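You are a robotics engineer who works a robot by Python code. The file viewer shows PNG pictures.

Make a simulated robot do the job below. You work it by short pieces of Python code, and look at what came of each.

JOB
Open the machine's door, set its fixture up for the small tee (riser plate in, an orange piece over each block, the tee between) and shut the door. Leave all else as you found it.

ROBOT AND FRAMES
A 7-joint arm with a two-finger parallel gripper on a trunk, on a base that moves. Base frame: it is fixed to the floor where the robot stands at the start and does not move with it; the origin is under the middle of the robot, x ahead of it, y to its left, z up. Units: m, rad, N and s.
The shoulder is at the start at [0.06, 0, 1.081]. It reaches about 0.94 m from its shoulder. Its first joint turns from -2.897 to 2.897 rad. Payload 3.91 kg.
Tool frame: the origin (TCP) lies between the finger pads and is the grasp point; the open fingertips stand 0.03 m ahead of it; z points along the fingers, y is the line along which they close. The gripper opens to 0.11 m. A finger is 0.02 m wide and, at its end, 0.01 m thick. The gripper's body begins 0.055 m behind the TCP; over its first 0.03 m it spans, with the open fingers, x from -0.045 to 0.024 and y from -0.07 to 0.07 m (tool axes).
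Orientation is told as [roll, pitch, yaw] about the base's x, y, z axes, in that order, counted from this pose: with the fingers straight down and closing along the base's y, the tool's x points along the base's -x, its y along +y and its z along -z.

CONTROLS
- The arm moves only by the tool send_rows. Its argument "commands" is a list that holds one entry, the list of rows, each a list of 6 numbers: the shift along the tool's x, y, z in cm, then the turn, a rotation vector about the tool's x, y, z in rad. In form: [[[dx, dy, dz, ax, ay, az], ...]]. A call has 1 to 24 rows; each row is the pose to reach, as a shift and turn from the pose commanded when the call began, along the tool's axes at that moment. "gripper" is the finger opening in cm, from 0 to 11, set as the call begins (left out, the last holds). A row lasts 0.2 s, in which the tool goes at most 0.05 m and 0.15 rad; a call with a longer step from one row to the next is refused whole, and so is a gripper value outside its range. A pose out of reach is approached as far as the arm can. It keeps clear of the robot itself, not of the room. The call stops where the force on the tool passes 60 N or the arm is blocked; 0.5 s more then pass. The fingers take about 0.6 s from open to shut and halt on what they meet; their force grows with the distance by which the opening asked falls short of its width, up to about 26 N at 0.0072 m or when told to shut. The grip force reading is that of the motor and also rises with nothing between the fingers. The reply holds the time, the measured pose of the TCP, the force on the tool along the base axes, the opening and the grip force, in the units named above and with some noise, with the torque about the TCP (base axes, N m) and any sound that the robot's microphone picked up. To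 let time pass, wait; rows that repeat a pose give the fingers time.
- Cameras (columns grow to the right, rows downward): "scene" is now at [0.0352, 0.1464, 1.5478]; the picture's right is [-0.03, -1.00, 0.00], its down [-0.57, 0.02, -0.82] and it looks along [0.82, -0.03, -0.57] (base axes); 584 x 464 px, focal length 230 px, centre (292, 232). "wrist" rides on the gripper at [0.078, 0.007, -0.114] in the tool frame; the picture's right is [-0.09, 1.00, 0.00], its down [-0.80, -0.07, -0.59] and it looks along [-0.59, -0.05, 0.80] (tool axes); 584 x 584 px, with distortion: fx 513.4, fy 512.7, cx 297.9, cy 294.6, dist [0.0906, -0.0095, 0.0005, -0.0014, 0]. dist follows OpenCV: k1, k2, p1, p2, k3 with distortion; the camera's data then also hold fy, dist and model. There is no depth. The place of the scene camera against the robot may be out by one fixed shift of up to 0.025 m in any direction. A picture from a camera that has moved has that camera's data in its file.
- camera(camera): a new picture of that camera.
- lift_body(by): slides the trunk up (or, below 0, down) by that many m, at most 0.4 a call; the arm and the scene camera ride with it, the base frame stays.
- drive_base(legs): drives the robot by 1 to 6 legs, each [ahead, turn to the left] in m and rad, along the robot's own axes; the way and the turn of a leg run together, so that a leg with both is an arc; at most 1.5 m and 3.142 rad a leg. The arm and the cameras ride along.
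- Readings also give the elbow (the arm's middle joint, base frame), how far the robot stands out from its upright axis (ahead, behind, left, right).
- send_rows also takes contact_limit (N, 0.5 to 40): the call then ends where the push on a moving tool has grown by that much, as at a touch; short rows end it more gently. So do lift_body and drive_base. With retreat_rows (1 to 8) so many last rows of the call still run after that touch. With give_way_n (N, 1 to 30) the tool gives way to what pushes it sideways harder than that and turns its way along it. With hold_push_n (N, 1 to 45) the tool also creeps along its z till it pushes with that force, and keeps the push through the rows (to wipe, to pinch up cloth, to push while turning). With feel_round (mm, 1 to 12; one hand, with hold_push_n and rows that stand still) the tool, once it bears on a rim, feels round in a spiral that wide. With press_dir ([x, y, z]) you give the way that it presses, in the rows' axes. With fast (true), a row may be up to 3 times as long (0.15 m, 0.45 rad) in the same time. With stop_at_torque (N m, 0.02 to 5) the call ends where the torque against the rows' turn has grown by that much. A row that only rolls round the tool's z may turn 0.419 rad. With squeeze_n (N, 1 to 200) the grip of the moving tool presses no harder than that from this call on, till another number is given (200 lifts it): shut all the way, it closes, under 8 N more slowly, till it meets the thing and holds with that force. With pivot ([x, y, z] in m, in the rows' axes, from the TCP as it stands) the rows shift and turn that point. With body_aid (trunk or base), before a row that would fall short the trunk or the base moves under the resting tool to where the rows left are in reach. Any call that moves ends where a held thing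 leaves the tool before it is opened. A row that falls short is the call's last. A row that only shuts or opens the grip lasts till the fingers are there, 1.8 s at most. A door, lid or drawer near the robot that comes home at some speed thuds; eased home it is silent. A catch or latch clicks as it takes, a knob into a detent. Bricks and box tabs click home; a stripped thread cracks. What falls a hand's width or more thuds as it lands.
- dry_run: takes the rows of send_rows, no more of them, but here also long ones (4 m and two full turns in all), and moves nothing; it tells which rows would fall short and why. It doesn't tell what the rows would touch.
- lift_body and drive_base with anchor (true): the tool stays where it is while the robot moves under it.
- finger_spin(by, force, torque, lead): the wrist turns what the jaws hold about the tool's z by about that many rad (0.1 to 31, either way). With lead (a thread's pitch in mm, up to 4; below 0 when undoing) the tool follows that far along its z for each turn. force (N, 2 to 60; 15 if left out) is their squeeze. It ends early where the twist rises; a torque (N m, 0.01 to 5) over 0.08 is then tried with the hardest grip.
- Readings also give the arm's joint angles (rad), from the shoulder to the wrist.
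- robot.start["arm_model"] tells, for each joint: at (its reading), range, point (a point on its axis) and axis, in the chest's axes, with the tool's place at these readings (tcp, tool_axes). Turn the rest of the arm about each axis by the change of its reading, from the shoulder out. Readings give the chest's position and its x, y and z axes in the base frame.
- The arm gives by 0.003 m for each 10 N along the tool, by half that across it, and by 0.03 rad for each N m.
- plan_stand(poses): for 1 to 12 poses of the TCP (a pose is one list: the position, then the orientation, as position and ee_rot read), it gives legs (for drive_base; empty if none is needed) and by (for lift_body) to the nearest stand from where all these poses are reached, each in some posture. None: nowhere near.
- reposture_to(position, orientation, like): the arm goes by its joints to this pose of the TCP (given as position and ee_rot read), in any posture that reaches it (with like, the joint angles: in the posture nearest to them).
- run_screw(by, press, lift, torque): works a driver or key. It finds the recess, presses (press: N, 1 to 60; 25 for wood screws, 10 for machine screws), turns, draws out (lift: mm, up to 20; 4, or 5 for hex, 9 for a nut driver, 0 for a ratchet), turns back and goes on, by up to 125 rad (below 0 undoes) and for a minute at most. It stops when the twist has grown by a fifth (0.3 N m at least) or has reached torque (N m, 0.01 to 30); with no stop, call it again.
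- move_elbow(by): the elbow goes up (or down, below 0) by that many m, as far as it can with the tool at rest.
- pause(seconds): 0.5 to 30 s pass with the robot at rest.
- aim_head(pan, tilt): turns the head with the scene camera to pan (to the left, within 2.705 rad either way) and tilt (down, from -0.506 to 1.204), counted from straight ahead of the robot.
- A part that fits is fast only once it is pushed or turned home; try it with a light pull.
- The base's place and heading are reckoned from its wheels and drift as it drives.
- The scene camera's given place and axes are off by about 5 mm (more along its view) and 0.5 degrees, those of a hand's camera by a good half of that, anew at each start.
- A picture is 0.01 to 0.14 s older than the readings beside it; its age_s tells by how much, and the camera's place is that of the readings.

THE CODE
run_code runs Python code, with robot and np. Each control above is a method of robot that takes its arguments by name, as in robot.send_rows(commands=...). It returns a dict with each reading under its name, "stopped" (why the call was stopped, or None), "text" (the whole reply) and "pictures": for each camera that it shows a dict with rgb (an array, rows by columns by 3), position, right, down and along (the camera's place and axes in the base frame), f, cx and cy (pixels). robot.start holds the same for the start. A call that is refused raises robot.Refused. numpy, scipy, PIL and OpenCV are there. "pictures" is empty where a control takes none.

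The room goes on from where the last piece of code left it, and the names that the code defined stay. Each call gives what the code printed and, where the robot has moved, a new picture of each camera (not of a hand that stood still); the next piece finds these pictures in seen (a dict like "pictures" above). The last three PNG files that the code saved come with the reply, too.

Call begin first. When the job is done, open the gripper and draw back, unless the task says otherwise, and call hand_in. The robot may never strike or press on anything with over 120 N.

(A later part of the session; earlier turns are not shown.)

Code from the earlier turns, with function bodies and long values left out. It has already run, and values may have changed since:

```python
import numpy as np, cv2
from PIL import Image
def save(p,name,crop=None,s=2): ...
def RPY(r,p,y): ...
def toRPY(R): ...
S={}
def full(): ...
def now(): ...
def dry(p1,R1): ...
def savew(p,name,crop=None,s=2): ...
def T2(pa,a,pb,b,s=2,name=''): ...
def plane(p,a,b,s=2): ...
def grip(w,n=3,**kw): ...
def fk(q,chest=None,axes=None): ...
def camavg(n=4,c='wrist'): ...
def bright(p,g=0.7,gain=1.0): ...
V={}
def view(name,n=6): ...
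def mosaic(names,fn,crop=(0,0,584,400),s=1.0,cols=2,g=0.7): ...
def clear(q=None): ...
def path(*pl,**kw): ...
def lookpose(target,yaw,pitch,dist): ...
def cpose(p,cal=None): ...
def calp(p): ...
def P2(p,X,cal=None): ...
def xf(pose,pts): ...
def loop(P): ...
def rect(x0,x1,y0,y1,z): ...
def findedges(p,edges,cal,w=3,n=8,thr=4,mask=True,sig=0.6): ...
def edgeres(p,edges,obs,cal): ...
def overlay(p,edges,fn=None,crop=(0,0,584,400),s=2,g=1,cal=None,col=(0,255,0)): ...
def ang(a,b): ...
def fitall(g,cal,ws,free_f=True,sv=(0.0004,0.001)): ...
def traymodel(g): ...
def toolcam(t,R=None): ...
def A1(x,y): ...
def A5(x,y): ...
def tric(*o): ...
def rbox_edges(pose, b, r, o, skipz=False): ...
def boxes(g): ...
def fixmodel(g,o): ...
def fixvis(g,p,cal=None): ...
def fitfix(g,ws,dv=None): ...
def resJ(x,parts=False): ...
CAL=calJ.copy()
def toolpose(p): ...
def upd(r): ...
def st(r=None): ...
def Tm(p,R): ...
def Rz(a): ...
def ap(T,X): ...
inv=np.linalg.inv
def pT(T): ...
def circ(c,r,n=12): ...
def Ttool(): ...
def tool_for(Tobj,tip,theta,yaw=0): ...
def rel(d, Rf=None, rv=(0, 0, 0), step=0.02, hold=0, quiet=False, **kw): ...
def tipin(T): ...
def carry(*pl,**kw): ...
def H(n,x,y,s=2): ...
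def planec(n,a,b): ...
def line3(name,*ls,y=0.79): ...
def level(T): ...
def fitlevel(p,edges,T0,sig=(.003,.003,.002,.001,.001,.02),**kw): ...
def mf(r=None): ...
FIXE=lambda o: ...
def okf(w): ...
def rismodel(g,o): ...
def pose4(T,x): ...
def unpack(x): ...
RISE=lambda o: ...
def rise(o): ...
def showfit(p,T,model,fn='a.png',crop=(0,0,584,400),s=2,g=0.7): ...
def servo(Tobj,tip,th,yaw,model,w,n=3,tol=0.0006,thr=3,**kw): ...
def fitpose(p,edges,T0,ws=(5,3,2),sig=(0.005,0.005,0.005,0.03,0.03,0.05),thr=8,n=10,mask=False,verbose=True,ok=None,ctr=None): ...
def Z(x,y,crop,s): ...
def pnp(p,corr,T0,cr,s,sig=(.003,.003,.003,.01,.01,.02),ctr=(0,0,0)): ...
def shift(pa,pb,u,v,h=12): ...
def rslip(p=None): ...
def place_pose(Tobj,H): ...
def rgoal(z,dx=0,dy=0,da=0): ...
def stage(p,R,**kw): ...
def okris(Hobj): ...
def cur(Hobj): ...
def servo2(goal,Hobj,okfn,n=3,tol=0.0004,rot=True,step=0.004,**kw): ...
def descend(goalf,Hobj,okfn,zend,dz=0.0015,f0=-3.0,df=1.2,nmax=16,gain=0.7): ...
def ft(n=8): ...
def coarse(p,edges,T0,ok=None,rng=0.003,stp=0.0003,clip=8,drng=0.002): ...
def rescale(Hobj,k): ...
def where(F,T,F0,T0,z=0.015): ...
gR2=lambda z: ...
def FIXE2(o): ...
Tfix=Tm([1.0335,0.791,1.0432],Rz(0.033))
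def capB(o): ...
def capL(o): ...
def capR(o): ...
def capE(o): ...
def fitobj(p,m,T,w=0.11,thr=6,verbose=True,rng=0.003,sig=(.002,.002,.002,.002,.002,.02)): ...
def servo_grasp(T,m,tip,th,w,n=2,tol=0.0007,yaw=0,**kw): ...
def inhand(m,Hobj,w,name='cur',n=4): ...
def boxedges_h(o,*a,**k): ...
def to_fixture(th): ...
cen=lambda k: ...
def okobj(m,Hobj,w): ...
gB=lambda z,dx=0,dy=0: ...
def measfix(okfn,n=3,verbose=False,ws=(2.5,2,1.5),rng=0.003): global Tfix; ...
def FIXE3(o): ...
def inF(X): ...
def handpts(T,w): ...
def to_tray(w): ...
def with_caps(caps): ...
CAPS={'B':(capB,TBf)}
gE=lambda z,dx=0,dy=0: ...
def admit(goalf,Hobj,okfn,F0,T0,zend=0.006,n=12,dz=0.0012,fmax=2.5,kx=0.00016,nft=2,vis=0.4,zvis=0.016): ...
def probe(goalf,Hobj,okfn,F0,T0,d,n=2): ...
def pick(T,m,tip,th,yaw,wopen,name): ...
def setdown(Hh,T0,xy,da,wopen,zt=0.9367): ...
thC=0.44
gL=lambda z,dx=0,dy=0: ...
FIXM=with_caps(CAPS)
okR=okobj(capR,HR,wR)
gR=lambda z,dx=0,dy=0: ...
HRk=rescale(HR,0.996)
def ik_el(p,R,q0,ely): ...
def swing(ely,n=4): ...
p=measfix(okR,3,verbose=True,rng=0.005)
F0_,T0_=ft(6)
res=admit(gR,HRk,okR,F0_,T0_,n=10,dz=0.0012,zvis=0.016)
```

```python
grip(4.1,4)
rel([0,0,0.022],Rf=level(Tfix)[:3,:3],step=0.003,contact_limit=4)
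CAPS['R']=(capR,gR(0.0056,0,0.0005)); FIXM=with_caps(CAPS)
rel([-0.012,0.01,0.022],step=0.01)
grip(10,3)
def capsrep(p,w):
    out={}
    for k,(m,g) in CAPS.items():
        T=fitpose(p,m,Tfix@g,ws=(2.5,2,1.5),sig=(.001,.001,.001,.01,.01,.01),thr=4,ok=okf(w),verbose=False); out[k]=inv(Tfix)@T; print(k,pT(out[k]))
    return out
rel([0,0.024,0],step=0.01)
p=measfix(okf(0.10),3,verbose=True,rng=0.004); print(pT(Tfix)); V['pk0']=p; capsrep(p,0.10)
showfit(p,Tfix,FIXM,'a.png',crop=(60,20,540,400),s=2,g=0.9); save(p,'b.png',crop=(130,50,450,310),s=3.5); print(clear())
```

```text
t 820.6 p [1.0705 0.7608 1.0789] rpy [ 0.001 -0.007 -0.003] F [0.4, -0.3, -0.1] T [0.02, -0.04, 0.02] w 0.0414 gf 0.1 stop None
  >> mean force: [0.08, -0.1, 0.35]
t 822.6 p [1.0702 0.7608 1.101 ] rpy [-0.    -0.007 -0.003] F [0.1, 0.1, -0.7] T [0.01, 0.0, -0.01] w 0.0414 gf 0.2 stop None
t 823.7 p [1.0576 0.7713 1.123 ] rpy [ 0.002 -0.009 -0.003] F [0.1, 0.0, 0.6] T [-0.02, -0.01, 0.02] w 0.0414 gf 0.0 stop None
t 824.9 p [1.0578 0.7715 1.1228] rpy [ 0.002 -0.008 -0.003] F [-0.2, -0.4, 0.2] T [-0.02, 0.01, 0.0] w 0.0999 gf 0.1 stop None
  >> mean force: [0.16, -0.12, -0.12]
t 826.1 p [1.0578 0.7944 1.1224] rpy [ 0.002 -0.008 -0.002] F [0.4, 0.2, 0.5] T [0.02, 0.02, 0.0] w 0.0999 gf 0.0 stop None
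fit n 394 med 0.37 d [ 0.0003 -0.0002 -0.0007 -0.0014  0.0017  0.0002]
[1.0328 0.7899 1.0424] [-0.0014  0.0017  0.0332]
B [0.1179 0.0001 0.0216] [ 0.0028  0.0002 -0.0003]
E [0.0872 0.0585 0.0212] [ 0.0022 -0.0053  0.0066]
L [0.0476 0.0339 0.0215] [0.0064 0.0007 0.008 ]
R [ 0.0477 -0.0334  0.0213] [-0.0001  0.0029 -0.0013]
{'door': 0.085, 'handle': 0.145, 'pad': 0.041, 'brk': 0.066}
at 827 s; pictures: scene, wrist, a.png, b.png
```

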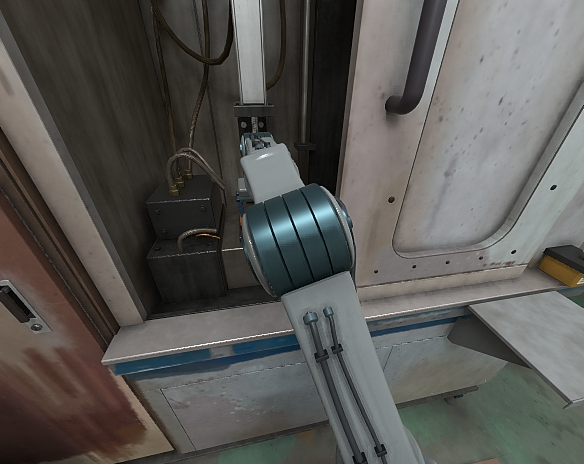

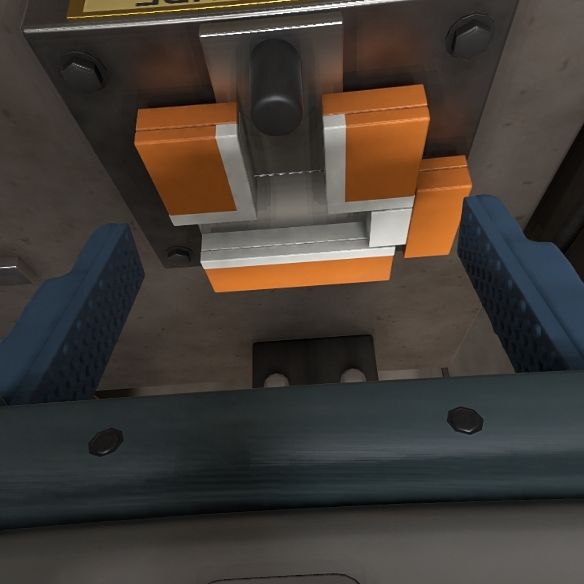

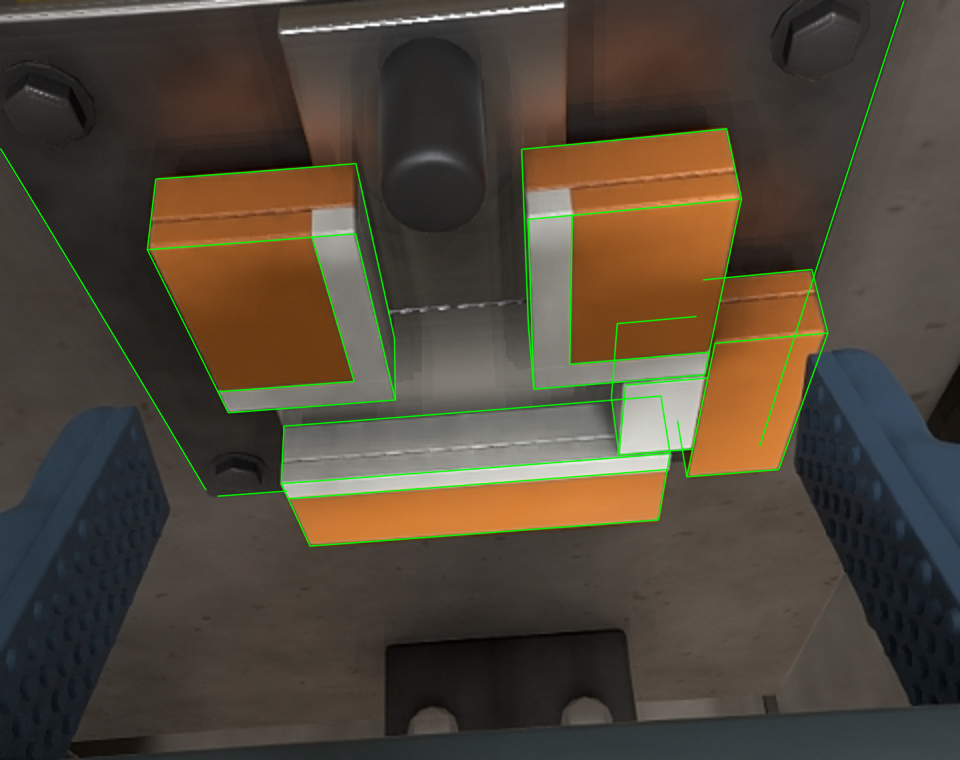

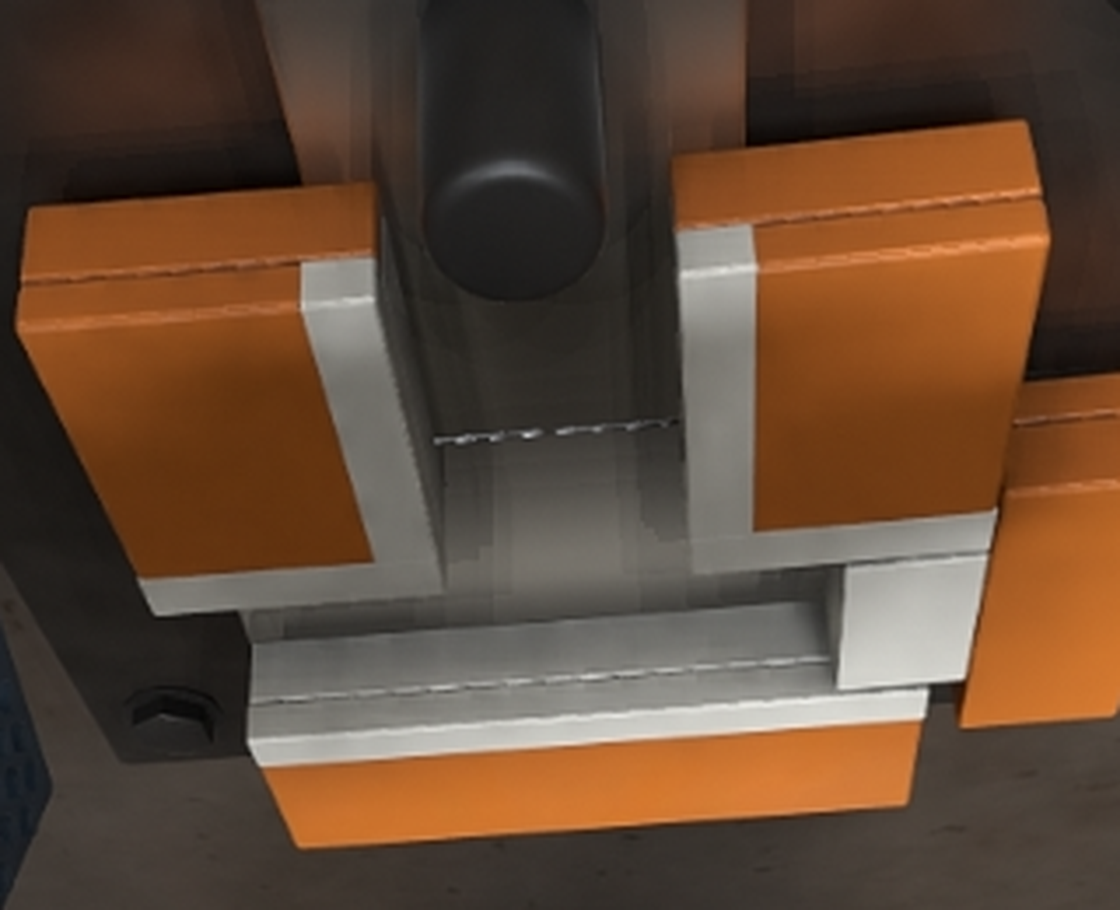

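```python
import types
g=globals(); used={}
for k,f in list(g.items()):
    if isinstance(f,types.FunctionType) and f.__globals__ is g:
        def names(c):
            s=set(c.co_names)
            for x in c.co_consts:
                if isinstance(x,types.CodeType): s|=names(x)
            return s
        for n_ in names(f.__code__):
            if n_ in g and not callable(g[n_]) and not isinstance(g[n_],types.ModuleType): used.setdefault(n_,[]).append(k)
print({k:v[:6] for k,v in used.items()})
```

```text
{'robot': ['cam', 'now', 'go', 'dry', 'grip', 'rel'], 'R0': ['RPY', 'toRPY'], 'T': ['toRPY', 'mkrows', 'fk', 'cpose', 'calp', 'toolcam'], 'S': ['upd', 'st', 'full', 'mkrows', 'go', 'fk'], 'AM': ['fk'], 'V': ['view', 'mosaic', 'fitall', 'toolcam', 'A1', 'A5'], 'CAMT': ['lookpose'], 'CAL': ['cpose', 'P2', 'fitfix', 'fitpose'], 'gk': ['fitall', 'resJ'], 'tv': ['fitall', 'resJ'], 'x': ['fitall', 'fitfix', 'pnp', 'ik_el'], 'RTC': ['toolcam', 'toolpose', 'okf', 'okris', 'okobj'], 'fv': ['fitfix', 'resJ'], 'F0': ['fitfix'], 'fk_': ['fitfix', 'resJ'], 'vsX': ['resJ'], 'obsT': ['resJ'], 'obsX': ['resJ'], 'nf': ['resJ'], 'ng': ['resJ'], 'TTC': ['toolpose', 'okf', 'okris', 'rescale', 'okobj'], 'TIP': ['tool_for', 'tipin', 'inhand'], 'F2': ['FIXE'], 'rk': ['unpack'], 'T0s': ['unpack'], 'nr': ['unpack'], 'RG': ['RISE', 'rise', 'okris'], 'Tfix': ['rgoal', 'measfix', 'cur', 'servo2', 'descend', 'where'], 'HC': ['boxedges', 'boxedges_h'], 'BX': ['cen', 'FIXM', 'with_caps'], 'Rf': ['probe'], 'CAPS': ['capsrep']}
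at 827 s; pictures: none, as the robot has not moved
```

```python
R0=np.diag([-1.,1.,-1.]); now(); st(); print(S['r']['ee_rot'])
assert np.abs(toRPY(S['R'])-np.array(S['r']['ee_rot'])).max()<0.02
path(([0.975,0.79,1.145],RPY(0,-thC,0.033)))
swing(0.665)
to_tray(9)
```

```text
t 827.1 p [1.0578 0.7942 1.1225] rpy [ 0.004 -0.448  0.035] F [0.8, 0.6, 0.0] T [0.02, 0.0, 0.01] w 0.0999 gf 0.1 stop None
  >> mean force: [-0.16, 0.08, -0.01]
[0.005, -0.448, 0.036]
[0.9747 0.7919 1.1444] [ 0.003 -0.437  0.025] q [-0.885, 0.232, -0.721, 1.492, 0.093, 1.04, 0.152] el [0.5439, 0.7265, 1.326] F [0.4, -0.2, 0.4] w 0.0999 {'door': 0.079, 'handle': 0.137, 'pad': 0.113, 'brk': 0.134}
[0.976  0.7915 1.1438] [-0.688, 0.206, -0.469, 1.491, 0.005, 1.038, 0.216] [0.5421, 0.7082, 1.3252] 0.0999 None {'door': 0.075, 'handle': 0.127, 'pad': 0.113, 'brk': 0.134}
[0.9762 0.7912 1.143 ] [-0.511, 0.194, -0.253, 1.492, -0.059, 1.038, 0.264] [0.5493, 0.7002, 1.3278] 0.0999 None {'door': 0.068, 'handle': 0.116, 'pad': 0.111, 'brk': 0.133}
[0.9751 0.7917 1.1436] [-0.246, 0.188, 0.065, 1.491, -0.145, 1.044, 0.325] [0.5519, 0.682, 1.324] 0.0999 None {'door': 0.063, 'handle': 0.104, 'pad': 0.111, 'brk': 0.133}
[0.975  0.792  1.1439] [0.017, 0.199, 0.384, 1.492, -0.234, 1.054, 0.389] [0.5588, 0.669, 1.3268] 0.0999 None {'door': 0.058, 'handle': 0.093, 'pad': 0.112, 'brk': 0.133}
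[0.8801 0.7976 1.161 ] [ 0.004 -0.504 -0.004] q [0.005, -0.079, 0.389, 1.765, -0.183, 0.986, 0.456] el [0.4551, 0.6673, 1.3434] F [-0.2, -0.1, -0.3] w 0.0901 {'door': 0.103, 'handle': 0.145, 'pad': 0.21, 'brk': 0.22}
[0.7392 0.7722 1.1565] [-0.002 -0.249 -0.194] q [0.037, -0.337, 0.374, 1.932, -0.003, 1.309, 0.522] el [0.3577, 0.6724, 1.3305] F [-1.0, -0.5, 0.8] w 0.0901 {'door': 0.121, 'handle': 0.163, 'pad': 0.329, 'brk': 0.324}
[0.6922 0.5495 1.1228] [ 0.003 -0.198 -0.502] q [0.206, -0.449, -0.115, 2.115, -0.084, 1.278, 0.201] el [0.3216, 0.6765, 1.3214] F [-0.7, -0.1, 0.3] w 0.0901 {'door': 0.099, 'handle': 0.08, 'pad': 0.425, 'brk': 0.398}
[0.6386 0.3299 1.1   ] [-0.003 -0.248 -0.4  ] q [0.215, -0.201, -0.78, 1.944, -0.003, 1.134, -0.602] el [0.3963, 0.639, 1.3393] F [0.4, -0.3, -0.2] w 0.0901 {'door': 0.155, 'handle': 0.215, 'pad': 0.597, 'brk': 0.564}
at 840 s; pictures: scene, wrist
```

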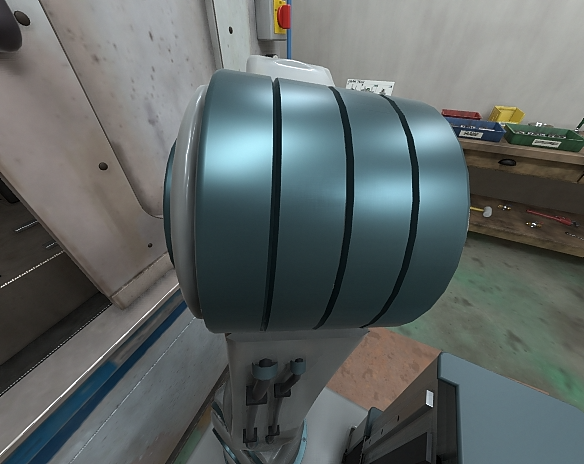

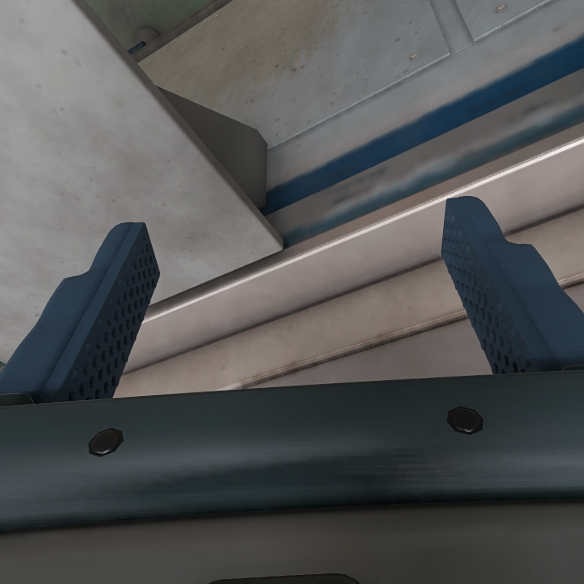

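```python
ctee=np.array([0.645,-0.017,0.945])
def over(c,th,yaw,d):
    R=RPY(0,-th,yaw); return c-R@np.array([0,0,0.027+d]),R
for nm,(th,yaw,d) in dict(e0=(0.55,-1.5,0.05),e1=(0.3,-0.8,0.045),e2=(0.55,-0.15,0.045)).items():
    pz,Rz_=over(ctee,th,yaw,d); print(pz.round(3)); dry(pz,Rz_)
path(([0.63,0.15,1.07],RPY(0,-0.4,-1.0)),gripper=11)
for nm,(th,yaw,d) in dict(e0=(0.55,-1.5,0.05),e1=(0.3,-0.8,0.045),e2=(0.55,-0.15,0.045)).items():
    path(over(ctee,th,yaw,d)); p=view(nm,4); save(p,nm+'.png',crop=(150,20,450,320),s=3)
```

```text
[0.642 0.023 1.011]
every row is in reach
[ 0.63  -0.002  1.014]
every row is in reach
[ 0.608 -0.011  1.006]
every row is in reach
[0.6308 0.1512 1.0726] [-0.003 -0.402 -1.002] q [0.487, 0.304, -0.962, 1.67, 0.483, 0.958, -0.595] el [0.5505, 0.564, 1.3165] F [-0.4, -0.3, -0.2] w 0.11 {'door': 0.163, 'handle': 0.148, 'pad': 0.503, 'brk': 0.47}
[0.6401 0.0223 1.0062] [ 0.009 -0.55  -1.509] q [0.632, 0.698, -0.984, 1.445, 0.712, 0.771, -0.222] el [0.6411, 0.4747, 1.2383] F [0.1, 0.1, 0.4] w 0.11 {'door': 0.105, 'handle': 0.136, 'pad': 0.466, 'brk': 0.443}
[ 0.6285 -0.0003  1.0155] [-0.007 -0.292 -0.796] q [1.023, 0.787, -0.681, 1.009, 0.675, 1.274, -0.834] el [0.5782, 0.3937, 1.2097] F [0.4, -0.1, -0.8] w 0.11 {'door': 0.161, 'handle': 0.228, 'pad': 0.56, 'brk': 0.543}
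[ 0.6084 -0.0129  1.0066] [-0.005 -0.554 -0.143] q [1.302, 0.838, -0.421, 0.918, 0.873, 1.414, -1.58] el [0.5151, 0.3558, 1.1894] F [0.0, 0.2, -0.6] w 0.11 {'door': 0.211, 'handle': 0.299, 'pad': 0.613, 'brk': 0.613}
at 848 s; pictures: scene, wrist, e0.png, e1.png, e2.png
```

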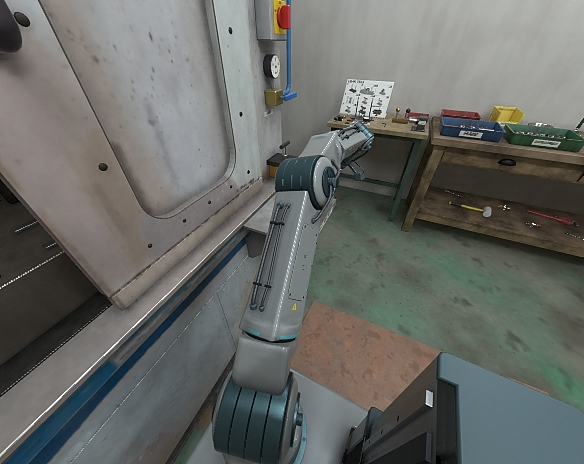

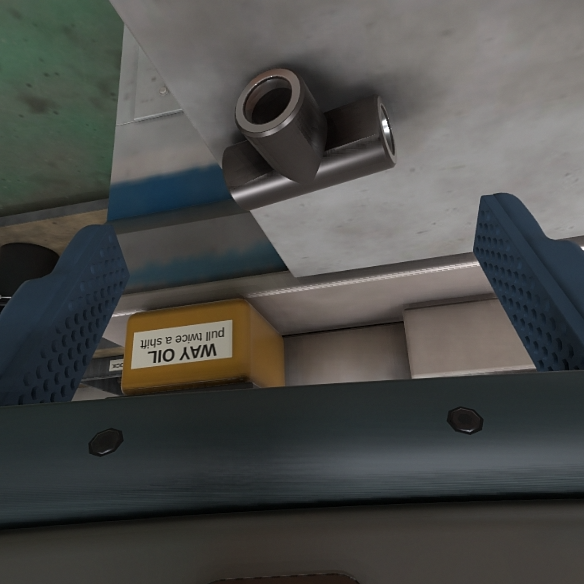

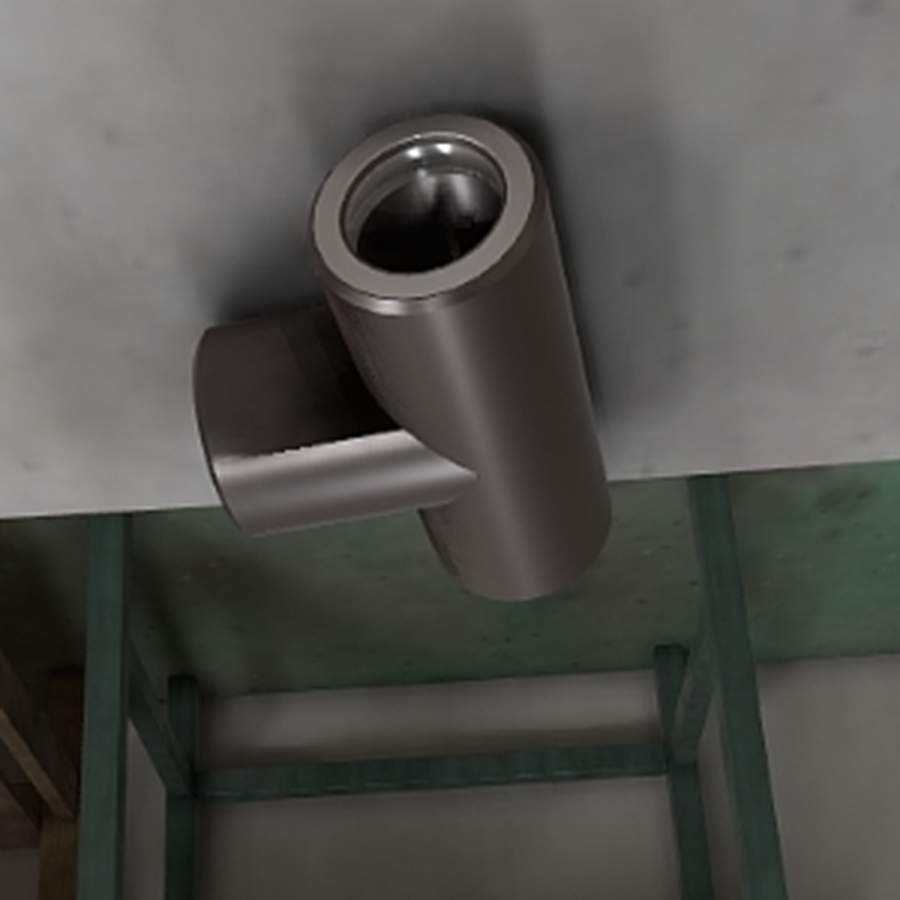

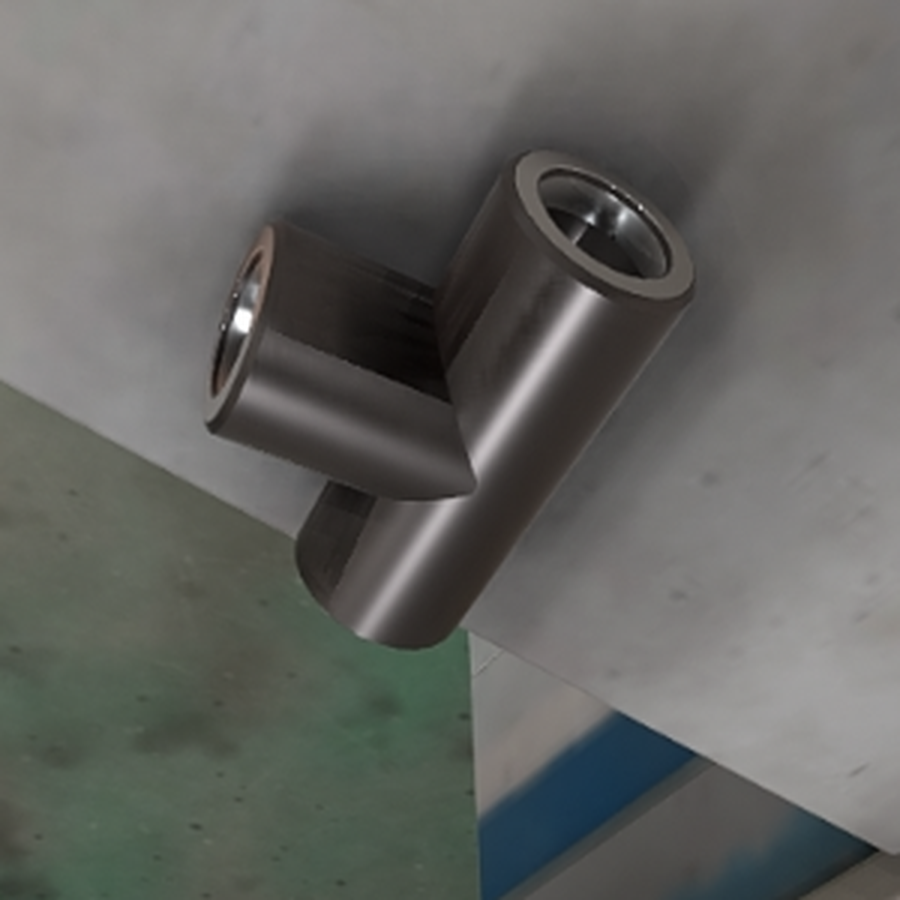

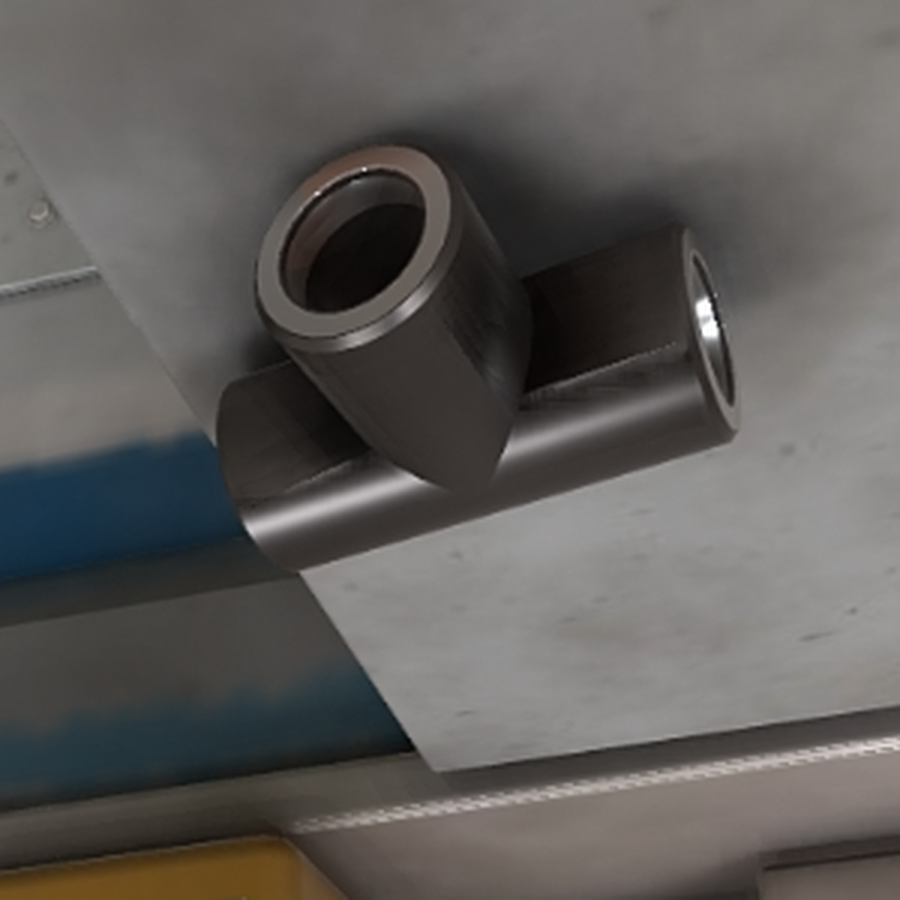

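```python
def HC3(n,x,y): return (V[n],150+(x+.5)/3-.5,20+(y+.5)/3-.5)
a_=tric(HC3('e0',423,206),HC3('e1',605,222),HC3('e2',712,327)); b_=tric(HC3('e1',240,322),HC3('e2',353,240)); c_=tric(HC3('e0',478,475),HC3('e1',476,490))
print(a_,b_,c_)
TD=np.array([0.0135,0.032,0.032,0.0125,0.009,0.001]) # R, half run, branch, face radius, bore radius, chamfer length
def teeall(o,D):
    R,a,b,rf,ri,ch=D; E=[]; kind=[]
    ez=np.array([0,0,1.])
    def sil(u,s0,s1,ns):
        v=np.cross(ez,u); oo=np.array([o@v,o@ez]); d=np.linalg.norm(oo); ph=np.arctan2(oo[1],oo[0]); al=np.arccos(min(1,R/d))
        for sg in(-1,1):
            n=v*np.cos(ph+sg*al)+ez*np.sin(ph+sg*al); ss=np.linspace(s0,s1,ns+1)
            for i in range(ns): E.append((u*ss[i]+R*n,u*ss[i+1]+R*n)); kind.append((0,u,n))
    def ring(u,s,r,k,N=20):
        v=np.cross(ez,u); t=np.linspace(0,2*np.pi,N+1); rr=r*(1+(np.pi/N)**2/3)
        P=u*s+rr*(np.cos(t)[:,None]*v+np.sin(t)[:,None]*ez)
        for i in range(N): n=(P[i]+P[i+1])/2-u*s; E.append((P[i],P[i+1])); kind.append((k,u,n/np.linalg.norm(n)))
    Y=np.array([0,1.,0]); X=np.array([-1.,0,0])
    sil(Y,-a+0.002,a-0.002,6); sil(X,0.002,b-0.002,3)
    for u,s in((Y,a),(-Y,a),(X,b)):
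        ring(u,s,rf,1); ring(u,s,ri,2); ring(u,s-ch,R,3)
    return np.array(E),kind
def teevis(o,D):
    R,a,b,rf,ri,ch=D; E,kind=teeall(o,D); ok=[]
    for (A,B),(k,u,n) in zip(E,kind):
        good=True
        for c in (A*0.9+B*0.1,A*0.1+B*0.9):
            d=o-c; d/=np.linalg.norm(d); P=c+np.linspace(0.0005,0.08,120)[:,None]*d
            r=R-0.0004
            if (((P[:,0]**2+P[:,2]**2<r*r)&(np.abs(P[:,1])<a-ch))|((P[:,1]**2+P[:,2]**2<r*r)&(P[:,0]<0)&(P[:,0]>-b+ch))).any(): good=False
        if k==0 and np.hypot(*((A+B)/2)[[1,2] if u[1] else [0,2]])<R*1.0 and (A+B)[0]<0: good=False
        if k in(1,2) and d@u<0.25: good=False
        if k==1 and d@n<0.15: good=False
        if k==3 and not (d@u<-0.3 and d@n>0.1): good=False
        ok.append(good)
    return np.array(ok)
def teeM(o): return list(teeall(o,TD)[0][teevis(o,TD)])
```

```text
(array([0.6428, 0.0164, 0.9328]), [0.0007, 0.0015, 0.0008]) (array([ 0.6151, -0.0219,  0.9341]), [0.0012, 0.0012]) (array([ 0.649 , -0.016 ,  0.9455]), [0.0007, 0.0007])
at 848 s; pictures: none, as the robot has not moved
```

```python
def fittee(vs,T0,D0,ws=(6,4,2.5,2),oks=None,sd=0.002,sp=0.0007):
    nv=len(vs); x=np.zeros(4+6+3*nv); sig=np.r_[[0.005]*3,0.1,[sd]*5,0.0003,[sp]*(3*nv)]
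    mk=lambda x,i: Tm(T0[:3,3]+x[:3]+(x[10+3*i:13+3*i] if i is not None else 0),Rz(x[3])@T0[:3,:3])
    for w in ws:
        O=[]
        for i,p in enumerate(vs):
            T=mk(x,i); o=ap(inv(T),cpose(p)[0]); D=D0+x[4:10]; m=teevis(o,D)
            obs=findedges(p,ap(T,teeall(o,D)[0][m]),CAL,w,n=3,thr=4,mask=False)
            if oks: obs=[q for q in obs if oks[i](q[2])]
            O.append((o,m,obs))
        f=lambda x: np.concatenate([edgeres(p,ap(mk(x,i),teeall(O[i][0],D0+x[4:10])[0][O[i][1]]),O[i][2],CAL) for i,p in enumerate(vs)])
        for it in range(4):
            r=f(x); J=np.array([(f(x+1e-6*np.eye(len(x))[j])-r)/1e-6 for j in range(len(x))]).T
            c=(0.6 if w<=3 else 1.5)*(3 if it==0 else 1); ww=1/np.sqrt(1+(r/c)**2)/1.5
            x=x-np.linalg.lstsq(np.vstack([J*ww[:,None],np.diag(1/sig)]),np.r_[r*ww,x/sig],rcond=None)[0]
        print(w,len(r),np.median(np.abs(f(x))).round(2),(D0+x[4:10]).round(5),pT(mk(x,None)))
    return mk(x,None),D0+x[4:10],[mk(x,i) for i in range(nv)]
TT=Tm([0.648,-0.016,0.9335],Rz(0.175))
vs=[V['e0'],V['e1'],V['e2']]
TT,TD,Ts=fittee(vs,TT,TD)
ims=[overlay(p,ap(T,np.array(teeM(ap(inv(T),cpose(p)[0])))),None,(200,45,410,245),3,0.8) for p,T in zip(vs,Ts)]
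Image.fromarray(np.hstack(ims)).save('a.png')
```

```text
6 381 0.51 [0.0136 0.0322 0.0346 0.0123 0.0092 0.001 ] [ 0.6496 -0.0154  0.9332] [0.     0.     0.2068]
4 435 0.24 [0.0136 0.0327 0.0346 0.0124 0.0094 0.001 ] [ 0.6498 -0.0153  0.9331] [0.     0.     0.2185]
2.5 425 0.2 [0.0137 0.0327 0.0346 0.0124 0.0094 0.001 ] [ 0.6498 -0.0153  0.9331] [0.     0.     0.2185]
2 424 0.18 [0.0137 0.0327 0.0346 0.0124 0.0094 0.001 ] [ 0.6498 -0.0153  0.9331] [0.     0.     0.2184]
at 848 s; pictures: a.png
```

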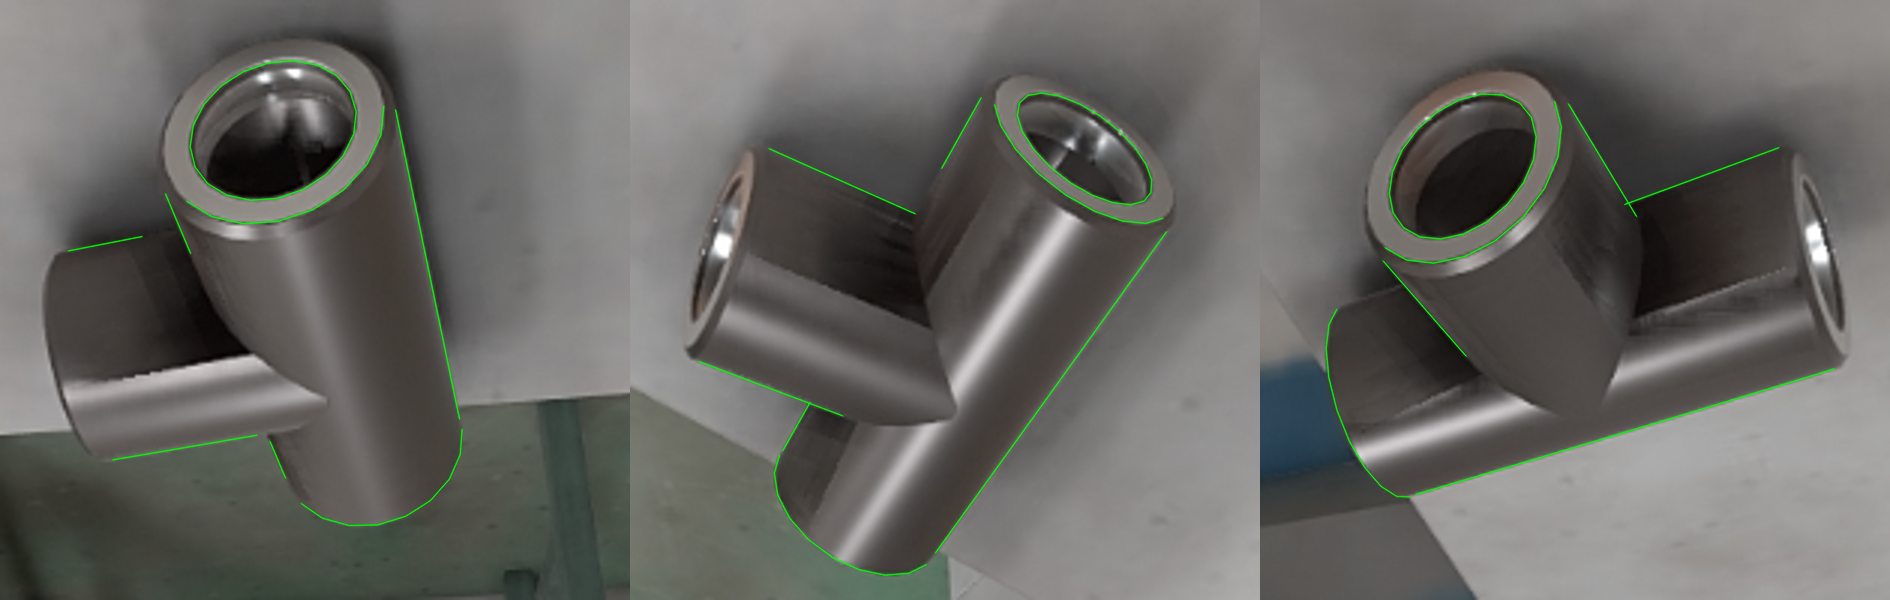

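```python
def tipT(th,xc=-0.005,zc=0.0025): return np.array([xc+0.01*np.cos(th),0,zc+0.01*np.sin(th)])
gT=lambda z,dx=0,dy=0: Tm([0.0866+dx,-0.0003+dy,z+0.0136],np.eye(3))
qs=np.array([-0.42,0.44,-0.33,1.33,0.12,0.95,0.07])
for th in (0.5,0.55,0.6,0.65,0.7):
    for z in (0.0056,0.035):
        pz,Rz_=tool_for(Tfix@gT(z),tipT(th),th); q,c=ik_el(pz,Rz_,qs,0.73); print(th,z,q.round(2),clear(q))
thT=0.62
pz,Rz_=tool_for(TT,tipT(thT),thT); print(pz); dry(pz,Rz_); dry(pz+[0,0,0.05],Rz_)
```

```text
0.5 0.0056 [-0.38  0.55 -0.24  1.13  0.05  0.99  0.15] {'door': 0.049, 'handle': 0.127, 'pad': 0.013, 'brk': 0.057}
0.5 0.035 [-0.38  0.55 -0.25  1.03  0.06  1.08  0.14] {'door': 0.049, 'handle': 0.123, 'pad': -0.001, 'brk': 0.034}
0.55 0.0056 [-0.4   0.52 -0.26  1.2   0.04  0.9   0.16] {'door': 0.053, 'handle': 0.126, 'pad': 0.021, 'brk': 0.068}
0.55 0.035 [-0.4   0.52 -0.27  1.11  0.05  0.99  0.15] {'door': 0.054, 'handle': 0.122, 'pad': 0.006, 'brk': 0.045}
0.6 0.0056 [-0.42  0.49 -0.27  1.26  0.03  0.82  0.17] {'door': 0.058, 'handle': 0.125, 'pad': 0.029, 'brk': 0.078}
0.6 0.035 [-0.42  0.49 -0.29  1.18  0.04  0.9   0.15] {'door': 0.059, 'handle': 0.121, 'pad': 0.012, 'brk': 0.057}
0.65 0.0056 [-0.44  0.46 -0.29  1.32  0.02  0.74  0.18] {'door': 0.063, 'handle': 0.125, 'pad': 0.037, 'brk': 0.089}
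0.65 0.035 [-0.45  0.46 -0.31  1.24  0.03  0.82  0.16] {'door': 0.064, 'handle': 0.121, 'pad': 0.019, 'brk': 0.068}
0.7 0.0056 [-0.46  0.44 -0.3   1.38  0.    0.66  0.19] {'door': 0.065, 'handle': 0.126, 'pad': 0.044, 'brk': 0.101}
0.7 0.035 [-0.47  0.43 -0.32  1.3   0.02  0.73  0.18] {'door': 0.065, 'handle': 0.121, 'pad': 0.025, 'brk': 0.08}
[ 0.6371 -0.0176  0.9631]
every row is in reach
every row is in reach
at 848 s; pictures: scene, wrist
```

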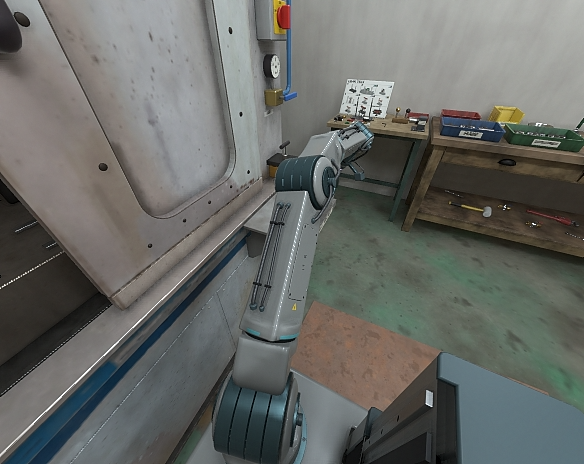

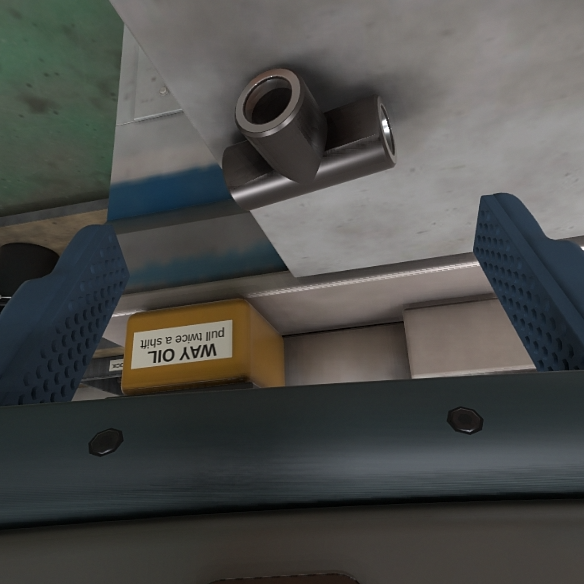

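```python
thT=0.65; tpT=tipT(thT); print(tpT)
pz,Rz_=tool_for(TT,tpT+[0,0,0.04],thT); path((pz,Rz_),gripper=8.2)
p=view('cur',2); TT=fitobj(p,teeM,TT,0.082,thr=4,rng=0.004); print(pT(TT))
TT=servo_grasp(TT,teeM,tpT+[0,0,0.016],thT,0.082,n=1,contact_limit=4)
TT=servo_grasp(TT,teeM,tpT,thT,0.082,n=3,contact_limit=3.5)
showfit(V['cur'],TT,teeM,'a.png',crop=(100,80,500,360),s=3,g=0.8); print(tipin(TT),pT(TT))
```

```text
[0.003  0.     0.0086]
[ 0.6374 -0.0173  1.0029] [ 0.007 -0.646  0.213] q [1.41, 1.093, -0.291, 0.422, 0.902, 1.738, -1.667] el [0.4932, 0.3032, 1.1051] F [0.2, 0.6, 0.7] w 0.0819 {'door': 0.188, 'handle': 0.383, 'pad': 0.635, 'brk': 0.656}
fit n 298 med 0.16 d [-0.0005 -0.0002  0.0001  0.0001  0.0011 -0.0022]
[ 0.6495 -0.0156  0.9333] [0.0001 0.0011 0.2162]
servo [-0.0014  0.     -0.0015] [-0.0043 -0.0011  0.0012] None [ 0.03 -0.72  0.32]
servo [ 0.0015  0.0002 -0.0012] [-0.0051 -0.0005  0.0019] None [0.27 0.17 0.38]
servo [-0.0006 -0.0003 -0.    ] [ 0.0074 -0.0085  0.0053] None [-0.04  0.02  0.31]
(array([ 0.0024, -0.0003,  0.0085]), array([ 0.0074, -0.6585,  0.0053])) [ 0.6487 -0.0158  0.934 ] [-0.0002  0.001   0.2154]
at 856 s; pictures: scene, wrist, a.png
```

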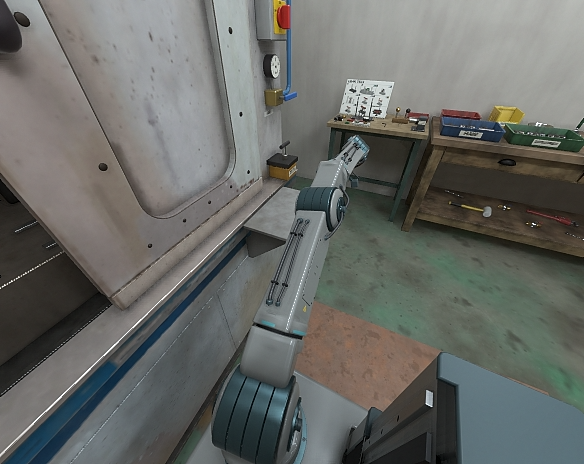

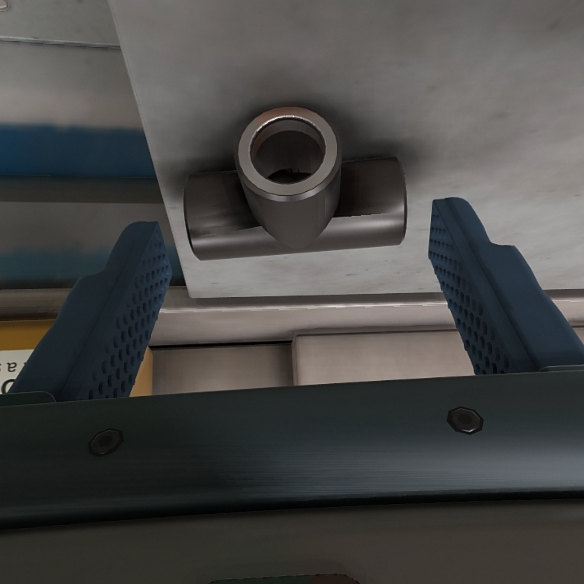

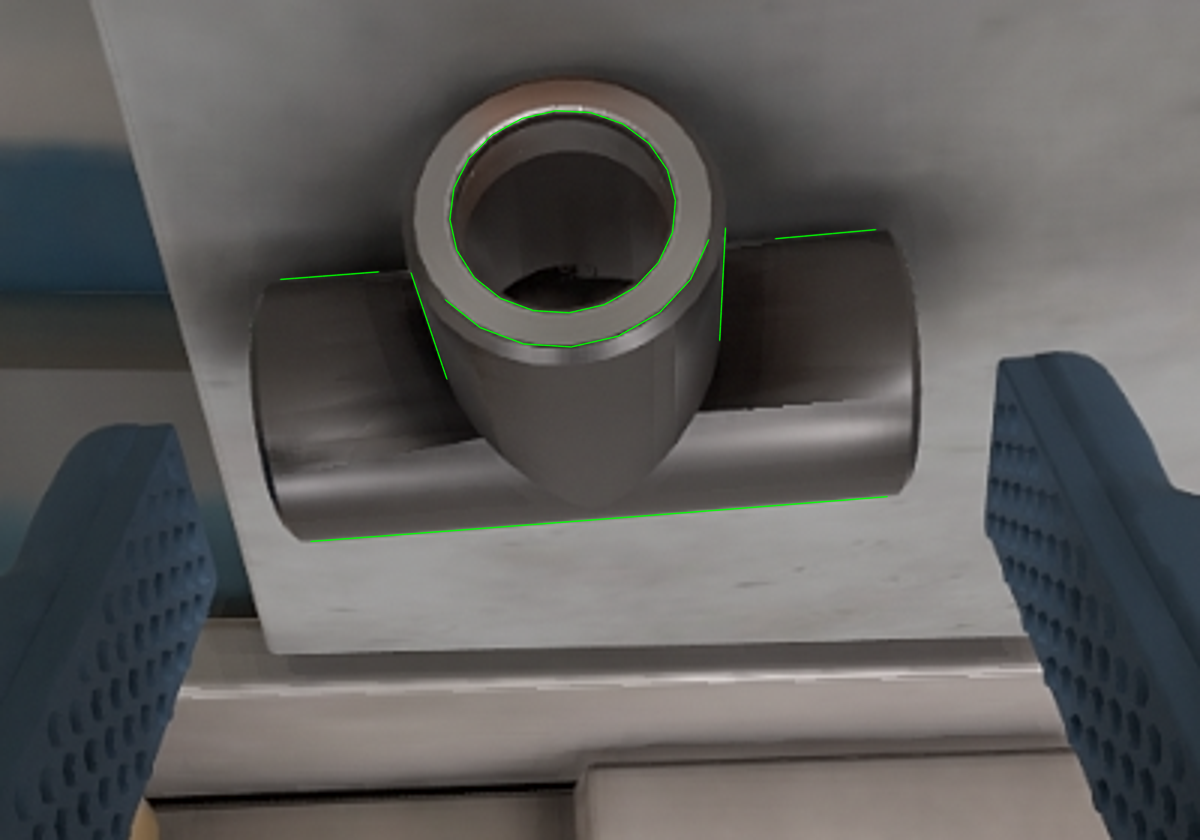

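```python
Fa,Ta=ft(3)
grip(0,5); wT=S['r']['grip_width']
def teefit(T,w,name='cur',n=3):
    p=view(name,n); return fitpose(p,teeM,T,ws=(4,2.5,1.5),sig=(.002,.002,.002,.02,.05,.02),thr=4,ok=okf(w))
TT=fitobj(view('cur',3),teeM,TT,wT,thr=4); HT=inv(Ttool())@TT; print(tipin(TT),wT)
rel([0,0,0.008],step=0.002,quiet=True)
for k in range(3):
    Fb,Tb=ft(4); T_=teefit(Ttool()@HT,wT); print(tipin(T_),pT(T_),'dF',(Fb-Fa).round(2),S['r']['grip_width'])
showfit(V['cur'],T_,teeM,'a.png',crop=(100,80,500,360),s=3,g=0.8)
```

```text
t 858.4 p [ 0.6358 -0.0192  0.9648] rpy [ 0.009 -0.659  0.219] F [0.1, -0.2, -0.2] T [0.02, 0.02, -0.01] w 0.064 gf 25.4 stop None
  >> mean force: [-0.02, 0.19, 0.19]
fit n 386 med 0.2 d [-0.0003  0.0001  0.0004  0.0001  0.0007  0.0003]
(array([0.0021, 0.0003, 0.0083]), array([ 0.0091, -0.6595,  0.0033])) 0.064
fit n 389 med 0.22 d [-0.      0.     -0.      0.0006  0.0006  0.0008]
(array([0.0021, 0.0003, 0.0083]), array([ 0.0084, -0.66  ,  0.0029])) [ 0.6492 -0.0153  0.9438] [0.0006 0.0043 0.2176] dF [ 0.04  0.29 -1.85] 0.064
fit n 389 med 0.23 d [-0.      0.     -0.      0.0008  0.0006  0.0011]
(array([0.0021, 0.0003, 0.0083]), array([ 0.0082, -0.6601,  0.0028])) [ 0.6492 -0.0153  0.9438] [0.0008 0.0044 0.2179] dF [-0.2   0.08 -1.91] 0.064
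fit n 389 med 0.23 d [-0.      0.     -0.      0.0008  0.0006  0.0012]
(array([0.0021, 0.0003, 0.0083]), array([ 0.0082, -0.6601,  0.0027])) [ 0.6492 -0.0153  0.9438] [0.0007 0.0043 0.218 ] dF [-0.16 -0.01 -1.61] 0.064
at 868 s; pictures: scene, wrist, a.png
```

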